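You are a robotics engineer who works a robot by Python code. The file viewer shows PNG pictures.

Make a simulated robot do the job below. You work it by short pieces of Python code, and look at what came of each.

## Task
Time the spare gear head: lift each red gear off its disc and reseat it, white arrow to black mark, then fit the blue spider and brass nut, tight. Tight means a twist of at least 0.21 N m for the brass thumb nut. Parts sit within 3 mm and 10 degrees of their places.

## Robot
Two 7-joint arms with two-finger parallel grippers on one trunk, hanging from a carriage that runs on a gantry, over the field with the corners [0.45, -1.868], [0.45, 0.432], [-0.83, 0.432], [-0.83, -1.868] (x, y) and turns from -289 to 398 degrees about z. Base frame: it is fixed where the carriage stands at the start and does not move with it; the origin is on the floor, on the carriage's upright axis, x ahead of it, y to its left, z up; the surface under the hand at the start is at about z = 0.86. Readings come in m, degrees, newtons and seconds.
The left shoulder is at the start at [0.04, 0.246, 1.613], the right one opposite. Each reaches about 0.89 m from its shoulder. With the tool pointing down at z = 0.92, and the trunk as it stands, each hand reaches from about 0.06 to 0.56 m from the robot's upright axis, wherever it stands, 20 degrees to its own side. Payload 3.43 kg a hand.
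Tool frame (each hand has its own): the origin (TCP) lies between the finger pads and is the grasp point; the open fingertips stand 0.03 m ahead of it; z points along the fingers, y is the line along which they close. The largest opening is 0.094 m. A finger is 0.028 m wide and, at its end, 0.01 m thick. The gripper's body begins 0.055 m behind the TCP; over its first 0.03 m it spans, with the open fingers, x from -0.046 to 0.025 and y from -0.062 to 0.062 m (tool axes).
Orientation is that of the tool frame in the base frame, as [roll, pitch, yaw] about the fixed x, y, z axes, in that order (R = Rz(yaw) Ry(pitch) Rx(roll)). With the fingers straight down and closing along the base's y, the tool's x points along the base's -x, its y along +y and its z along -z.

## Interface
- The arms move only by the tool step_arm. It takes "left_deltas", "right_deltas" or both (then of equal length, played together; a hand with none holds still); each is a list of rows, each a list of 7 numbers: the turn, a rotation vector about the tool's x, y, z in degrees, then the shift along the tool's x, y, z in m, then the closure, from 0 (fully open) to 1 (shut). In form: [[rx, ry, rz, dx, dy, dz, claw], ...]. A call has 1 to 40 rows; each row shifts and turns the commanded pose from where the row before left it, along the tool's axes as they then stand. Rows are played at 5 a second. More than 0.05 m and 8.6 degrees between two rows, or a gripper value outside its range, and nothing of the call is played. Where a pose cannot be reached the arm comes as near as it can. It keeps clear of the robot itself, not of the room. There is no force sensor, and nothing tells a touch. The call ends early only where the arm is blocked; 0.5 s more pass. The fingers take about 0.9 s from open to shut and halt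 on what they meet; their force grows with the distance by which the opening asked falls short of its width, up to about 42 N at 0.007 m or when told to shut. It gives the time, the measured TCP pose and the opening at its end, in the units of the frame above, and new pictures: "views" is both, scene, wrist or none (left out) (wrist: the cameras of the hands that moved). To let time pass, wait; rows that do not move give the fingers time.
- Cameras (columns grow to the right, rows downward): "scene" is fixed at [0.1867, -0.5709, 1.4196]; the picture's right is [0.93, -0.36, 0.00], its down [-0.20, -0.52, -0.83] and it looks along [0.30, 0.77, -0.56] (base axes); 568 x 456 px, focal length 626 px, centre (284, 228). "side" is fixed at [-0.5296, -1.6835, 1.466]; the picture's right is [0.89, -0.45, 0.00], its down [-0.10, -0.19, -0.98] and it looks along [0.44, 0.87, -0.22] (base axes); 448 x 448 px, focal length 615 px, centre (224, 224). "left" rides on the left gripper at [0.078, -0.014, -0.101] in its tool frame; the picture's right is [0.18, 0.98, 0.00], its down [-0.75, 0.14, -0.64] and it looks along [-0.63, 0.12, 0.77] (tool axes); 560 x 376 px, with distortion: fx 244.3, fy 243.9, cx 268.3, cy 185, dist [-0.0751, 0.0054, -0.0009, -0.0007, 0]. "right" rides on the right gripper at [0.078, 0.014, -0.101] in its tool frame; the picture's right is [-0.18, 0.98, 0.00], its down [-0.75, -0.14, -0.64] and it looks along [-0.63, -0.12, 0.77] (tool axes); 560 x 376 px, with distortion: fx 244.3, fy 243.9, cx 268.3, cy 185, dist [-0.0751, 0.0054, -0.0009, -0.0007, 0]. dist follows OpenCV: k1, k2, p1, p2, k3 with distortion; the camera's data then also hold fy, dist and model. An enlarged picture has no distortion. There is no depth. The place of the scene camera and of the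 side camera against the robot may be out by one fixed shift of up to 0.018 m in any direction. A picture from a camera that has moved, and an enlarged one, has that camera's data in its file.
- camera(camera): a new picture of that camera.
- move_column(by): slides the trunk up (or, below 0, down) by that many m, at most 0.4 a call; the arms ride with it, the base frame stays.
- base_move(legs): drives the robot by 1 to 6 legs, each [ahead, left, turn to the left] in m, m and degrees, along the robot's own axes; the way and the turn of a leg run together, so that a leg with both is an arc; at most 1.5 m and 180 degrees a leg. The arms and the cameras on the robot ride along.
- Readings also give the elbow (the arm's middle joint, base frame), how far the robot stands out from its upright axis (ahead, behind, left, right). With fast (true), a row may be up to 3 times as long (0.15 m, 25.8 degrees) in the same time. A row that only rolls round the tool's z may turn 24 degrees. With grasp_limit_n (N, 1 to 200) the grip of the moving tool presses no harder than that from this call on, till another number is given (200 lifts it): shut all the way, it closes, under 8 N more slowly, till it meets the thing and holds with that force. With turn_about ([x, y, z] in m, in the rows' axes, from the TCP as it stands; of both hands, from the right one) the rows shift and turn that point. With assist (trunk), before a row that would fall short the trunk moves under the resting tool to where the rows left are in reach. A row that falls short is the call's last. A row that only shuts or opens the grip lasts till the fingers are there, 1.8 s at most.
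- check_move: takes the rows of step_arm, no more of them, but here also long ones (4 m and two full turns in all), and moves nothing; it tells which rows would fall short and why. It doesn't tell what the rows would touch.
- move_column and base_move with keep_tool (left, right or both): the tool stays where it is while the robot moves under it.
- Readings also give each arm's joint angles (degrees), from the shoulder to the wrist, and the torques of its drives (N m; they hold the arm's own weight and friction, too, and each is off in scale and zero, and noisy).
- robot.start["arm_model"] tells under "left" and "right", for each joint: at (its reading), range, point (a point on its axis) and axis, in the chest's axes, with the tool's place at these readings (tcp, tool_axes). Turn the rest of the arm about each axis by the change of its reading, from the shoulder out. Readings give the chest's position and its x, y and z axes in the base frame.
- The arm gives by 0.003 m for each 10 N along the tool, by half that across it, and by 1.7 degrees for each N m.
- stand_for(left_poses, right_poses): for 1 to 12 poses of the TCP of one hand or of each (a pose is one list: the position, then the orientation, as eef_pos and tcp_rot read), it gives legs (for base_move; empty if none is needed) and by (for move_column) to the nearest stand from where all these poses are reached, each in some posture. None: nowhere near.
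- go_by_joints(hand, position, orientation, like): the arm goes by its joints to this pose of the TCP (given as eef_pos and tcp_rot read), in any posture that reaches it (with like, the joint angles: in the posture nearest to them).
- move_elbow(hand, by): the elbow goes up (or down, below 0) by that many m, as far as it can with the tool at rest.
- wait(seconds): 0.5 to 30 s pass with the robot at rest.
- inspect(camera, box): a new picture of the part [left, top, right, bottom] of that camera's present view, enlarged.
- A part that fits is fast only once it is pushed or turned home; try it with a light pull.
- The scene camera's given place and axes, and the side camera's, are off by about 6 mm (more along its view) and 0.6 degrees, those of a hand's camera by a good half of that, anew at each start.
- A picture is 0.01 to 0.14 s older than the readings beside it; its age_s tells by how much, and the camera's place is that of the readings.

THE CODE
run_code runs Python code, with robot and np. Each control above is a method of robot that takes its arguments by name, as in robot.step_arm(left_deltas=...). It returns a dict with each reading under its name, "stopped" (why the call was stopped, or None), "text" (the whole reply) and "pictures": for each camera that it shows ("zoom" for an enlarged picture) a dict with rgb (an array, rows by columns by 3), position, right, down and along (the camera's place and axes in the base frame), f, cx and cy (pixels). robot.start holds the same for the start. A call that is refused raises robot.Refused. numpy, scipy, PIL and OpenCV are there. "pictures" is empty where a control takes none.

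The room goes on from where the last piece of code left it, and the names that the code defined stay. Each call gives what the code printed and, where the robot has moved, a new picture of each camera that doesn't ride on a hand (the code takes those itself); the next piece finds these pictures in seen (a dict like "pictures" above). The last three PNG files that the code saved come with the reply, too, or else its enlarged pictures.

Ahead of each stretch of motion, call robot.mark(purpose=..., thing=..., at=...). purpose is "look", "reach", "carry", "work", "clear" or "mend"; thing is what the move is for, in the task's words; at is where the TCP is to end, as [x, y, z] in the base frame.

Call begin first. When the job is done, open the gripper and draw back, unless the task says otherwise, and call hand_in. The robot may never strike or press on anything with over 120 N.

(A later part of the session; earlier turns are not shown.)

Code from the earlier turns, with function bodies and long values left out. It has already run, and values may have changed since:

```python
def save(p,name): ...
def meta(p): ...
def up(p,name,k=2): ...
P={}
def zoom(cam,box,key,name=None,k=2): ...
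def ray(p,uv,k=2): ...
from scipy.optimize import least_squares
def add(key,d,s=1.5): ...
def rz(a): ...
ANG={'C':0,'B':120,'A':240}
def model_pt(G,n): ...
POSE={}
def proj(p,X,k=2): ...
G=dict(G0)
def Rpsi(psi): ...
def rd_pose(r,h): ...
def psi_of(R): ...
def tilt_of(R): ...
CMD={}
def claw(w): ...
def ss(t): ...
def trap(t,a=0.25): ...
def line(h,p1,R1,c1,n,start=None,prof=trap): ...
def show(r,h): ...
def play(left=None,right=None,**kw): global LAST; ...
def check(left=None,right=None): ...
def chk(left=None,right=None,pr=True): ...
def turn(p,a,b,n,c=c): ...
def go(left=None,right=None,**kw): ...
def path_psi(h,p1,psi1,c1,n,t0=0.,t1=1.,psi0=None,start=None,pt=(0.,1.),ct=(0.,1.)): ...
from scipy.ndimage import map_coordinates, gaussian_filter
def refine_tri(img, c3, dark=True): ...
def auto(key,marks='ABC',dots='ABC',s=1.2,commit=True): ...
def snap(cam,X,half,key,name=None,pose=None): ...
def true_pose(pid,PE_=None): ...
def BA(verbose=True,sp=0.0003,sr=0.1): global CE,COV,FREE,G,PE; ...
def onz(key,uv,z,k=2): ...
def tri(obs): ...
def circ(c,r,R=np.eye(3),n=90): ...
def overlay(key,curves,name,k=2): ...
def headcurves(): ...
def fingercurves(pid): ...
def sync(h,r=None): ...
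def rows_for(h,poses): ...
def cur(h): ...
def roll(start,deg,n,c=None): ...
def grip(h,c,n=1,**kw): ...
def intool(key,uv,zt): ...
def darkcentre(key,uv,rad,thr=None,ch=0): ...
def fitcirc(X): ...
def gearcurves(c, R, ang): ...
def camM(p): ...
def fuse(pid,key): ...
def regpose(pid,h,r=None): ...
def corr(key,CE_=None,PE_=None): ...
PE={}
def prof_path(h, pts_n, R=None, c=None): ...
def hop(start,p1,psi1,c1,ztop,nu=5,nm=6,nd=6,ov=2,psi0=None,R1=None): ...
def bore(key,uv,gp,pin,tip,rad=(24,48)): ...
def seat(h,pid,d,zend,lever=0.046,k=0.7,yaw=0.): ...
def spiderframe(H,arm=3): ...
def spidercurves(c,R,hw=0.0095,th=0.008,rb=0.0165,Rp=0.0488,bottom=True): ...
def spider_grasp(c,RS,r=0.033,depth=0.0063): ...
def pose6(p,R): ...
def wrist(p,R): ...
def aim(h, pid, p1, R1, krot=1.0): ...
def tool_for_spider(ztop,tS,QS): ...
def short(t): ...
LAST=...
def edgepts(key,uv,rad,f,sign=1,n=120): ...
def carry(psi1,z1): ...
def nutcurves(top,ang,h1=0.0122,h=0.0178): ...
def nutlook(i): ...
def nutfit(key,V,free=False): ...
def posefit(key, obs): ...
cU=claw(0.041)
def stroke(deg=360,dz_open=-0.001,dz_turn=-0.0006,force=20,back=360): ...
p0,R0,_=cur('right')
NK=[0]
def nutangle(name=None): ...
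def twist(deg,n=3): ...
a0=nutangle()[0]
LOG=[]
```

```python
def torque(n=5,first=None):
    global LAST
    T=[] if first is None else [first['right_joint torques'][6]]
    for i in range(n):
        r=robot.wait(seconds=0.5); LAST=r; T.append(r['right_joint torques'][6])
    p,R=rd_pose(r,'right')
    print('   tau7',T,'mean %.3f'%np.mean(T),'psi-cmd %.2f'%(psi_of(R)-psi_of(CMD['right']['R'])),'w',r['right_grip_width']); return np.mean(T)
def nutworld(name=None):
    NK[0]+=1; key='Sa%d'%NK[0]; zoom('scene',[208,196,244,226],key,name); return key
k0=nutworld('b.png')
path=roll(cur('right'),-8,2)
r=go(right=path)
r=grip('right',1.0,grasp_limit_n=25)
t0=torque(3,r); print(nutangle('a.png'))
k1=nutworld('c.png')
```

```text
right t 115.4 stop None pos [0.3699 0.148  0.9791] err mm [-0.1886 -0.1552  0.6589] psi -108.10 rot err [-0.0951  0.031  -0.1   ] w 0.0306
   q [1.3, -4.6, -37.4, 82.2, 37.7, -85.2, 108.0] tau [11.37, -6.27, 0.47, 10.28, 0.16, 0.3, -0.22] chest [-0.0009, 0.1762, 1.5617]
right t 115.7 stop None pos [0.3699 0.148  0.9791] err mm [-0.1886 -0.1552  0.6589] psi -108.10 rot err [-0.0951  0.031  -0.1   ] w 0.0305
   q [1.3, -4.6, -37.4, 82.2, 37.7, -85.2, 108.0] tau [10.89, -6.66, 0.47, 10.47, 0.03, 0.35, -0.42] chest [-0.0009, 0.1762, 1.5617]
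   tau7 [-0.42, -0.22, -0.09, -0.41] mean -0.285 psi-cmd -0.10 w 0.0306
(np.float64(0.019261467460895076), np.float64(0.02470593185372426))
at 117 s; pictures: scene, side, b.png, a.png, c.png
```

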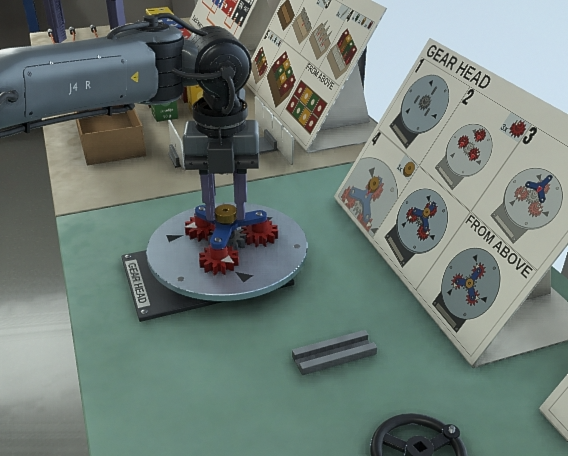

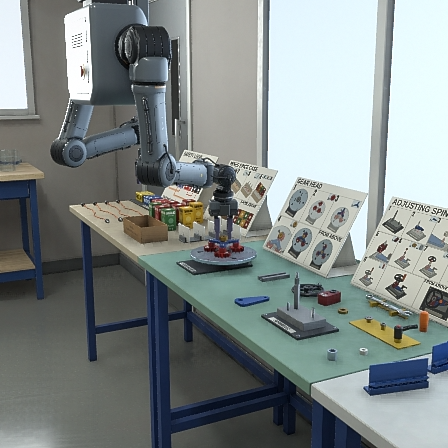

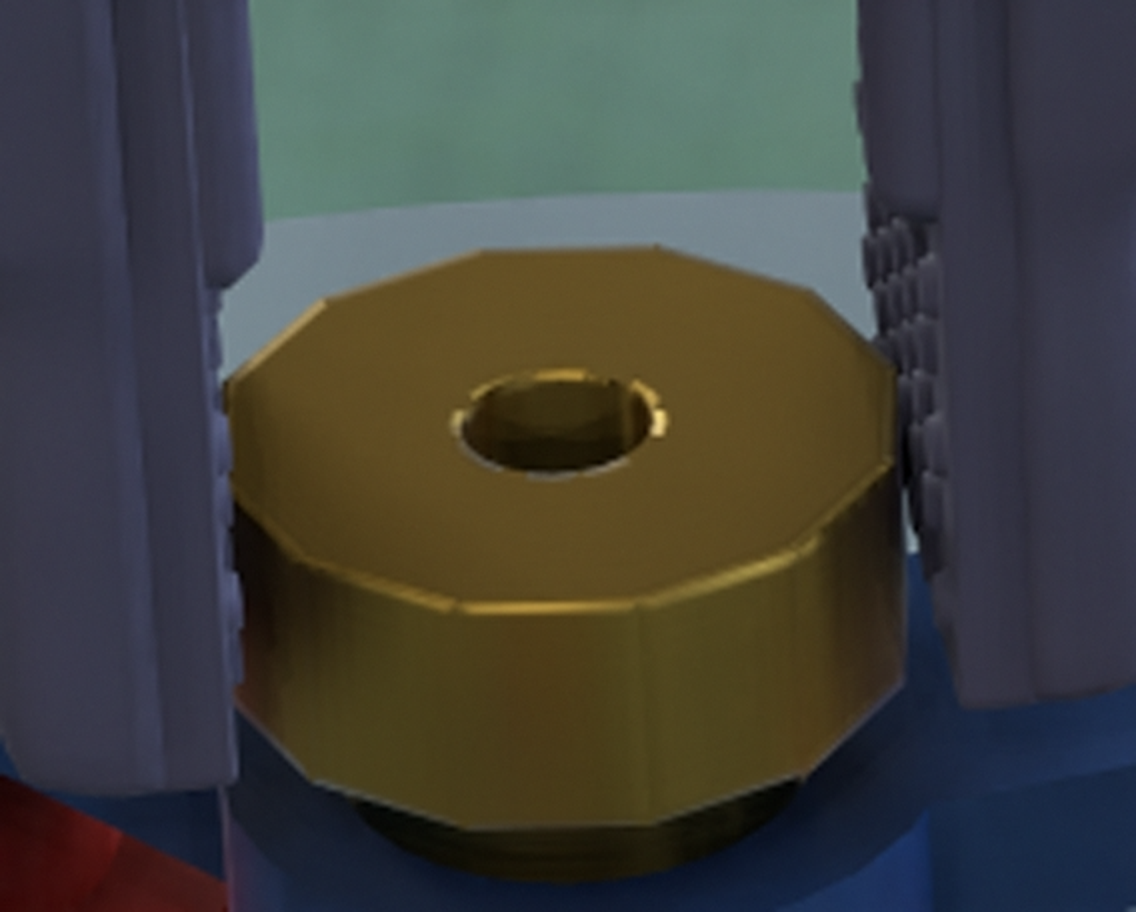

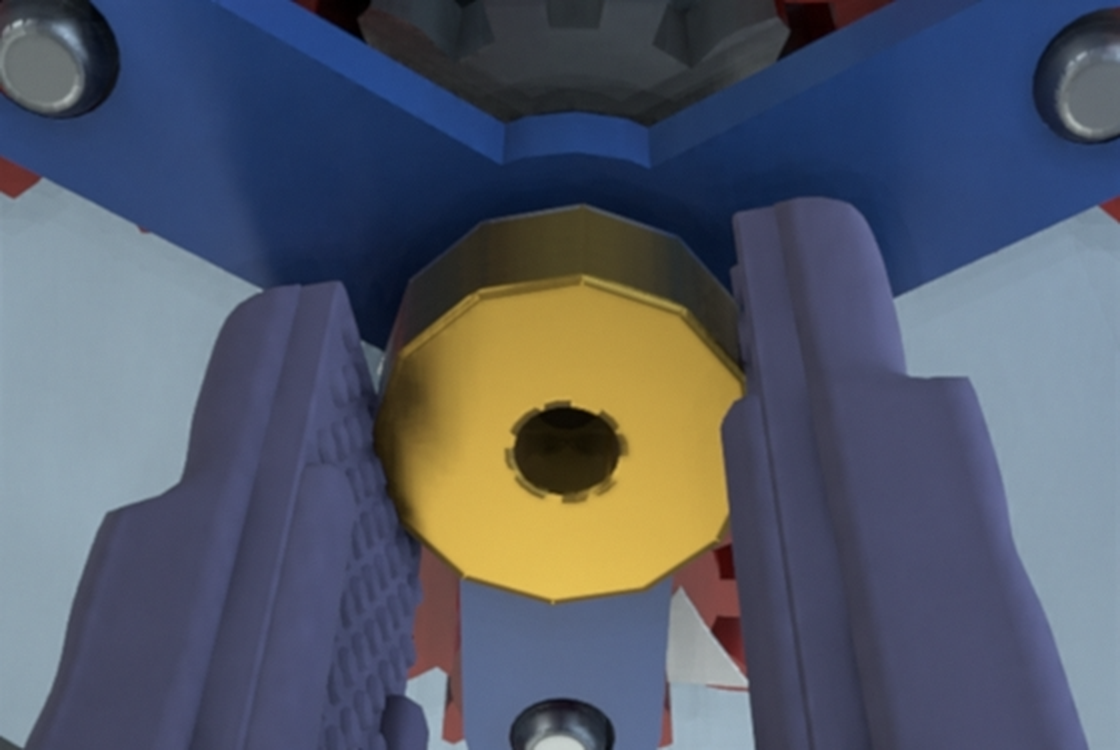

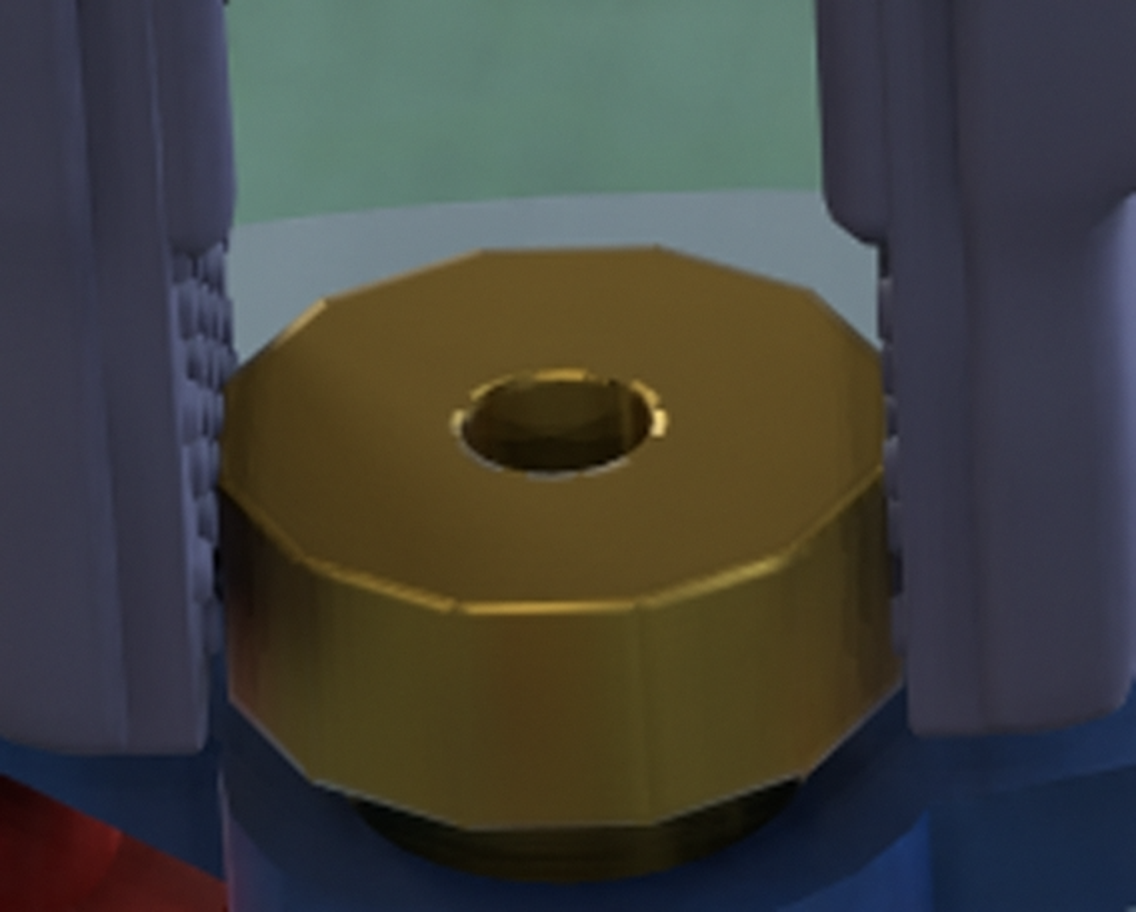

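```python
def yawfit(name=None):
    # heading of the hand from the pins and marks, for the wind-up of the arm
    NK[0]+=1; key='Ry%d'%NK[0]; pid='y%d'%NK[0]; regpose(pid,'right'); zoom('right',[130,0,430,210],key,name); POSE[key]=pid
    import io,contextlib
    with contextlib.redirect_stdout(io.StringIO()): o=auto(key,commit=False)
    def f(q):
        cam=corr(key,None,{pid:q}); return np.concatenate([(proj(cam,model_pt(G,n))-uv)/1.0 for n,uv in o.items()]+[q[:3]/0.001,q[3:]/np.radians([0.1,0.1,1])])
    s=least_squares(f,np.zeros(6),x_scale=1e-3); PE[pid]=s.x; p,R,_=true_pose(pid)
    print('   marks',sorted({k[1] for k in o}),'psi true-cmd %.2f'%(psi_of(R)-psi_of(CMD['right']['R'])),'j7',LAST['right_joint angles'][6]); return psi_of(R)
y0=yawfit()
robot.mark(purpose='work',thing='brass nut',at=[float(v) for v in CMD['right']['p']])
r,a=twist(7,2); y1=yawfit(); t1=torque(3,r); print(nutangle())
k2=nutworld('c.png')
```

```text
marks ['B', 'C'] psi true-cmd 0.04 j7 108.0
right t 118.0 stop None pos [0.3698 0.1478 0.9792] err mm [-0.2886 -0.3552  0.7589] psi -114.20 rot err [-0.2728  0.1249  0.8   ] w 0.0306
   q [1.5, -5.2, -37.5, 81.7, 40.9, -85.0, 111.2] tau [11.96, -7.17, 0.04, 10.28, 0.57, 0.54, 0.3] chest [-0.001, 0.176, 1.5618]
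   nut in hand -1.7 (fit 0.050)
   marks ['B'] psi true-cmd 0.76 j7 111.2
   tau7 [0.3, 0.16, 0.2, 0.17] mean 0.207 psi-cmd 0.30 w 0.0306
(np.float64(-1.8186002062715794), np.float64(0.03237148185531585))
at 119 s; pictures: scene, side, a.png, c.png
```

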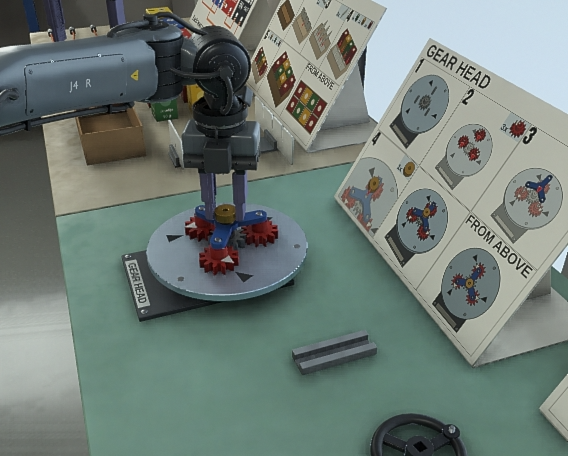

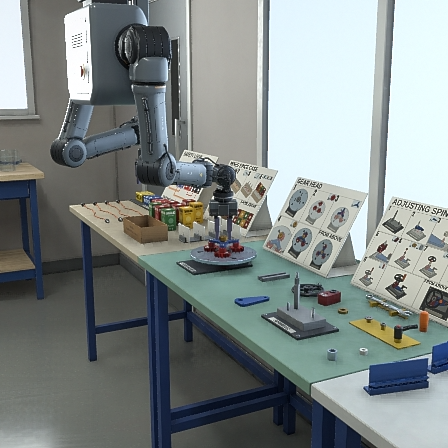

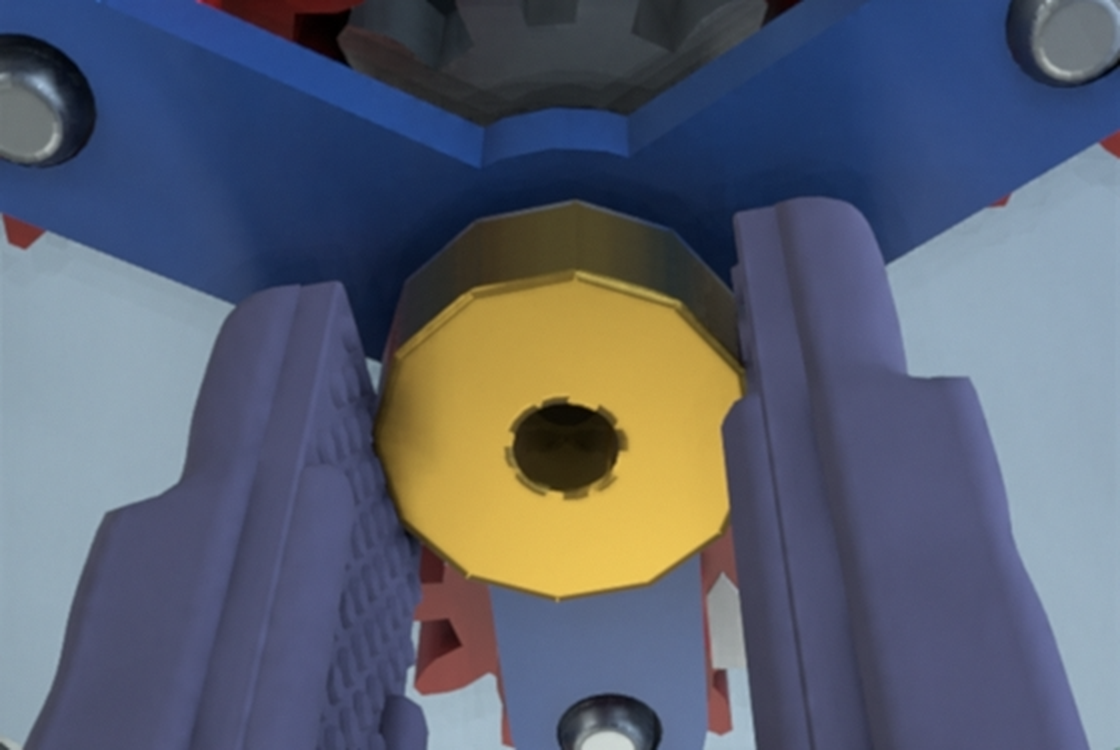

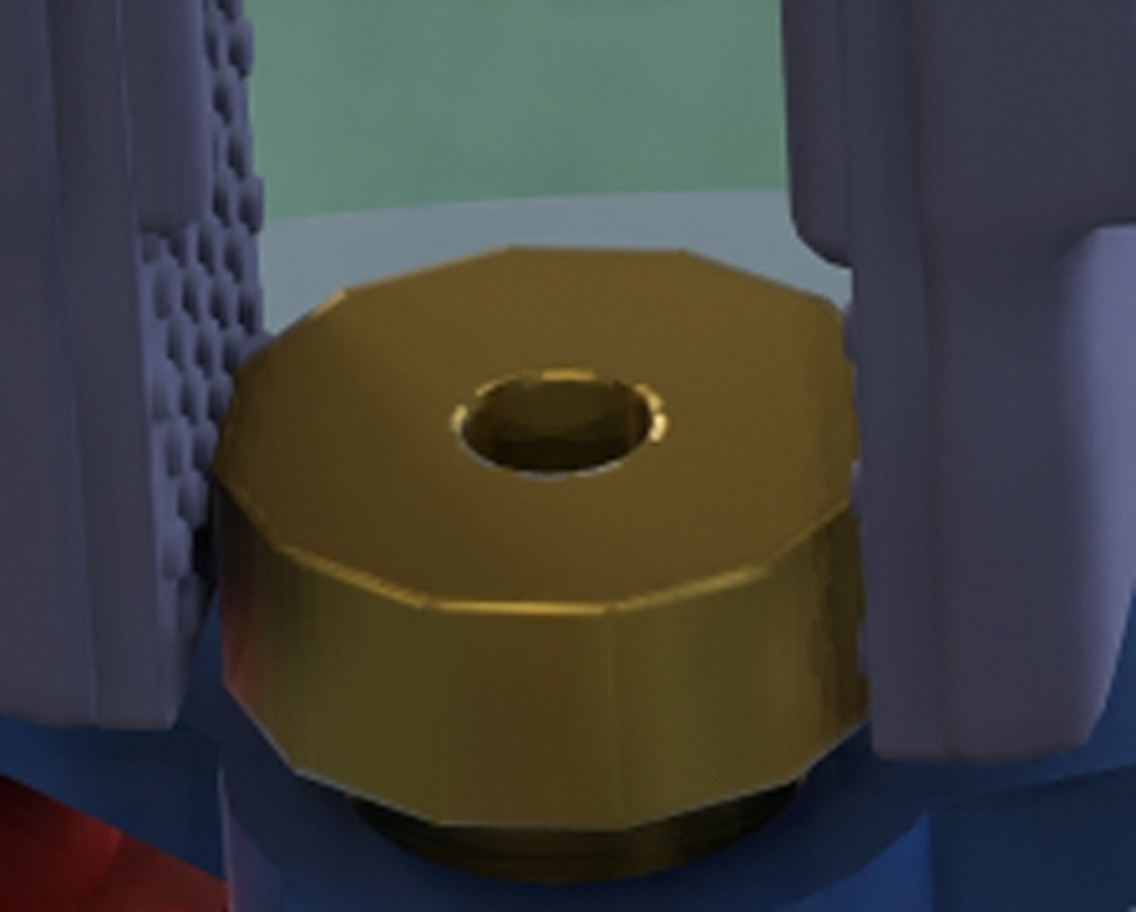

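```python
end=np.array([0.345,0.0,1.09])
p0,R0,_=cur('right'); path=[]; n=13
for i in range(1,n+1):
    a=ss(i/9); m=trap((i-3)/10,0.3)
    path.append((np.array([*(p0[:2]+(end[:2]-p0[:2])*m),p0[2]+(end[2]-p0[2])*a]),R0,cU*(1-m)))
print(np.array([q[0] for q in path])[:6])
robot.mark(purpose='clear',thing='brass nut',at=[float(v) for v in end])
r=go(right=[(p0,R0,cU)]+path)
k3=nutworld('c.png')
z=zoom('scene',[160,190,295,295],'SF','a.png')
z=zoom('side',[190,220,255,275],'DF','b.png')
```

```text
[[0.3701 0.1482 0.9823]
 [0.3701 0.1482 0.9925]
 [0.3701 0.1482 1.0074]
 [0.3695 0.1446 1.025 ]
 [0.3677 0.134  1.0435]
 [0.3647 0.1164 1.0611]]
right t 123.6 stop None pos [ 0.3458 -0.0014  1.0904] err mm [ 0.8 -1.4  0.4] psi -115.00 rot err [ 0.0484 -0.1329 -0.0001] w 0.0924
   q [-4.9, 16.4, -31.8, 114.7, 44.4, -106.1, 105.6] tau [7.3, 1.11, 2.08, 9.23, 0.08, 0.08, -0.22] chest [-0.0007, 0.1754, 1.5639]
at 124 s; pictures: scene, side, c.png, a.png, b.png
```

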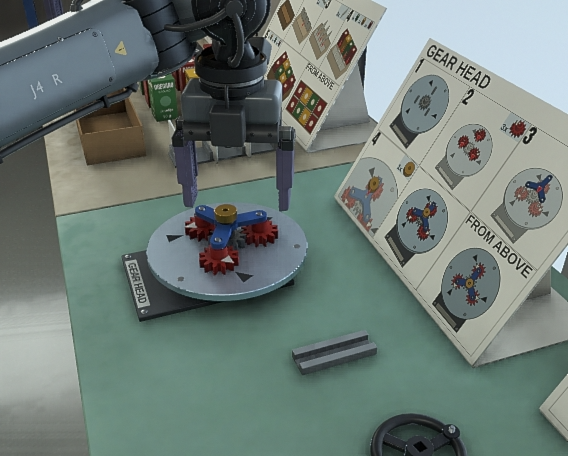

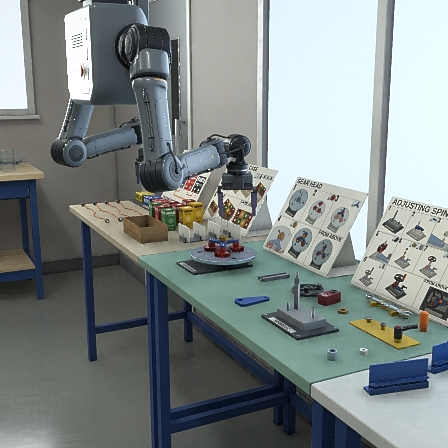

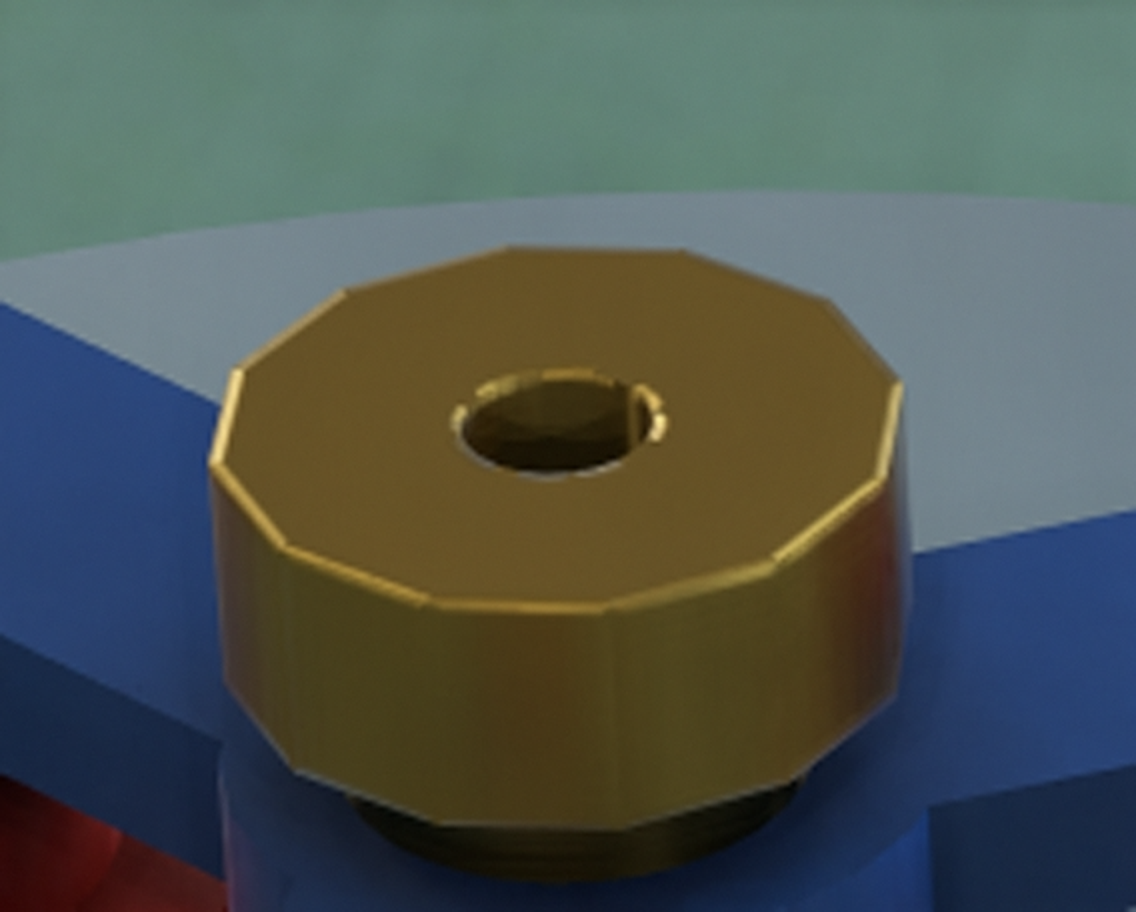

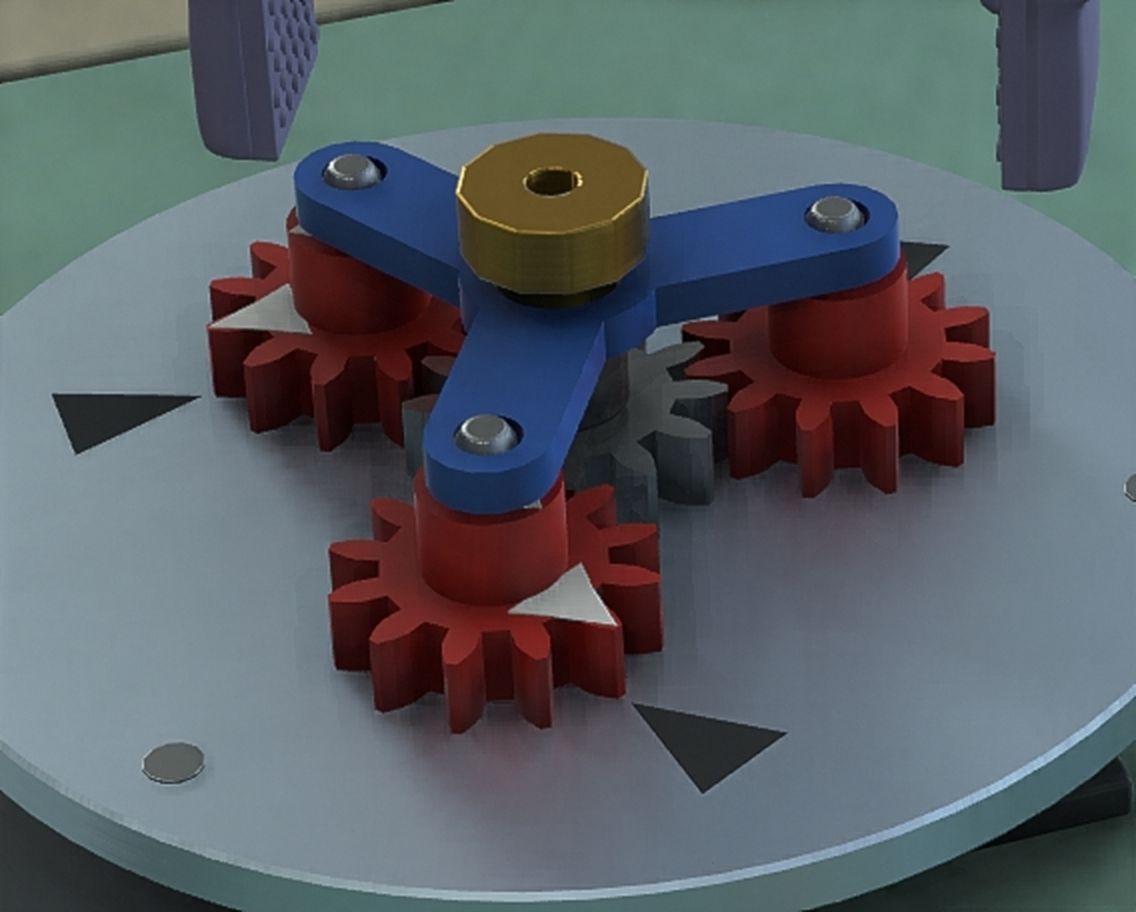

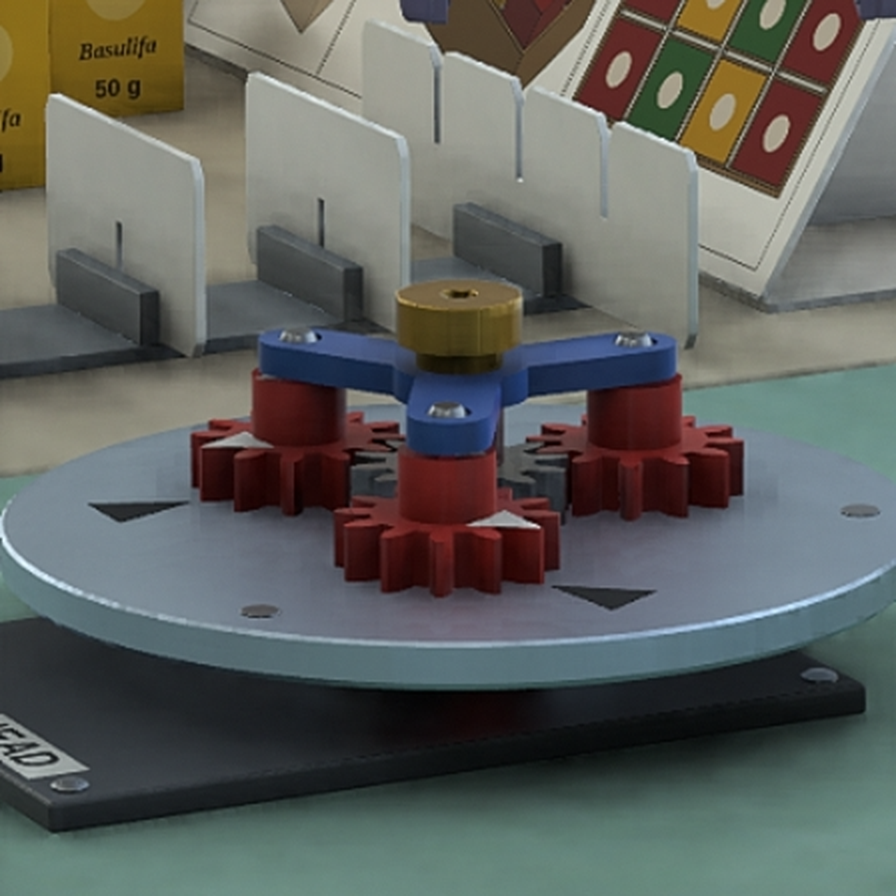

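```python
regpose('rF','right')
z=snap('right',[G['cx'],G['cy'],0.92],55,'RF','a.png','rF')
for nm,key,uv in (('A','SF',(617,625)),('B','SF',(209,328)),('B','Rn5',(306,154)),('C','Rn5',(809,453))):
    a=onz(key,uv,G['zd']+0.014)-model_pt(G,'pin'+nm); print(nm,key,'arrow %.1f'%(np.degrees(np.arctan2(a[1],a[0]))%360),'mark %.1f'%((ANG[nm]+G['ma']+G['th'])%360))
```

```text
A SF arrow 300.5 mark 300.1
B SF arrow 182.2 mark 180.1
B Rn5 arrow 179.1 mark 180.1
C Rn5 arrow 59.4 mark 60.1
at 124 s; pictures: a.png
```

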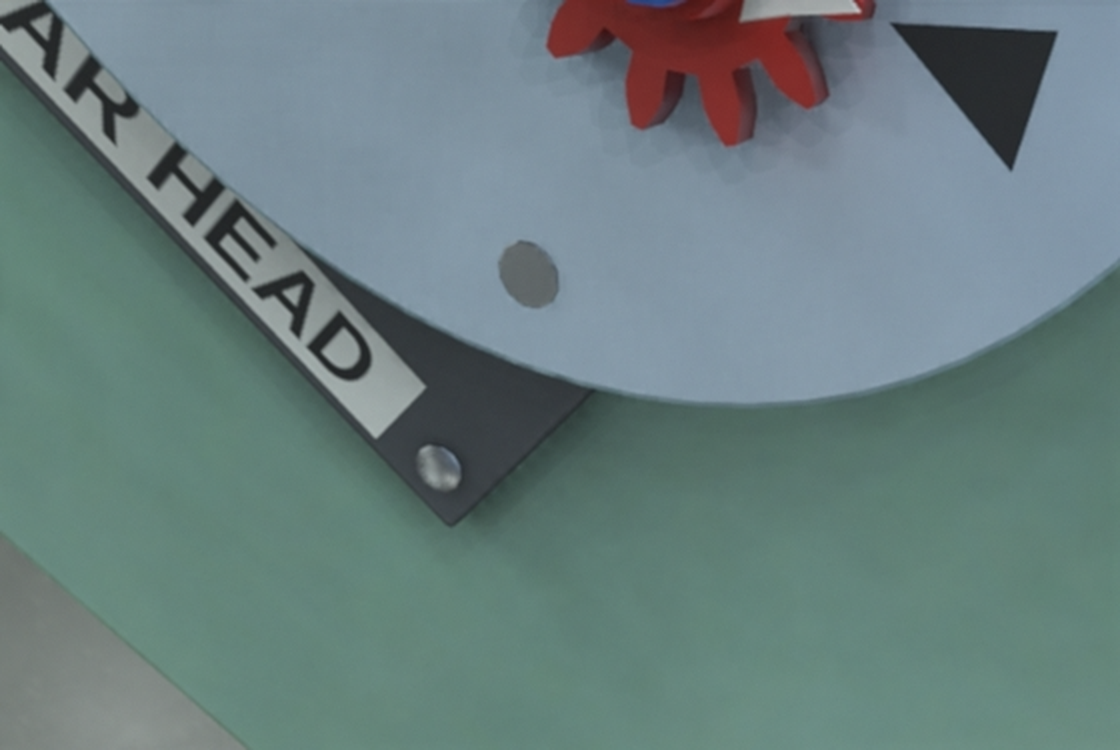

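Request:
hand_in()

```text
Handed in.
```

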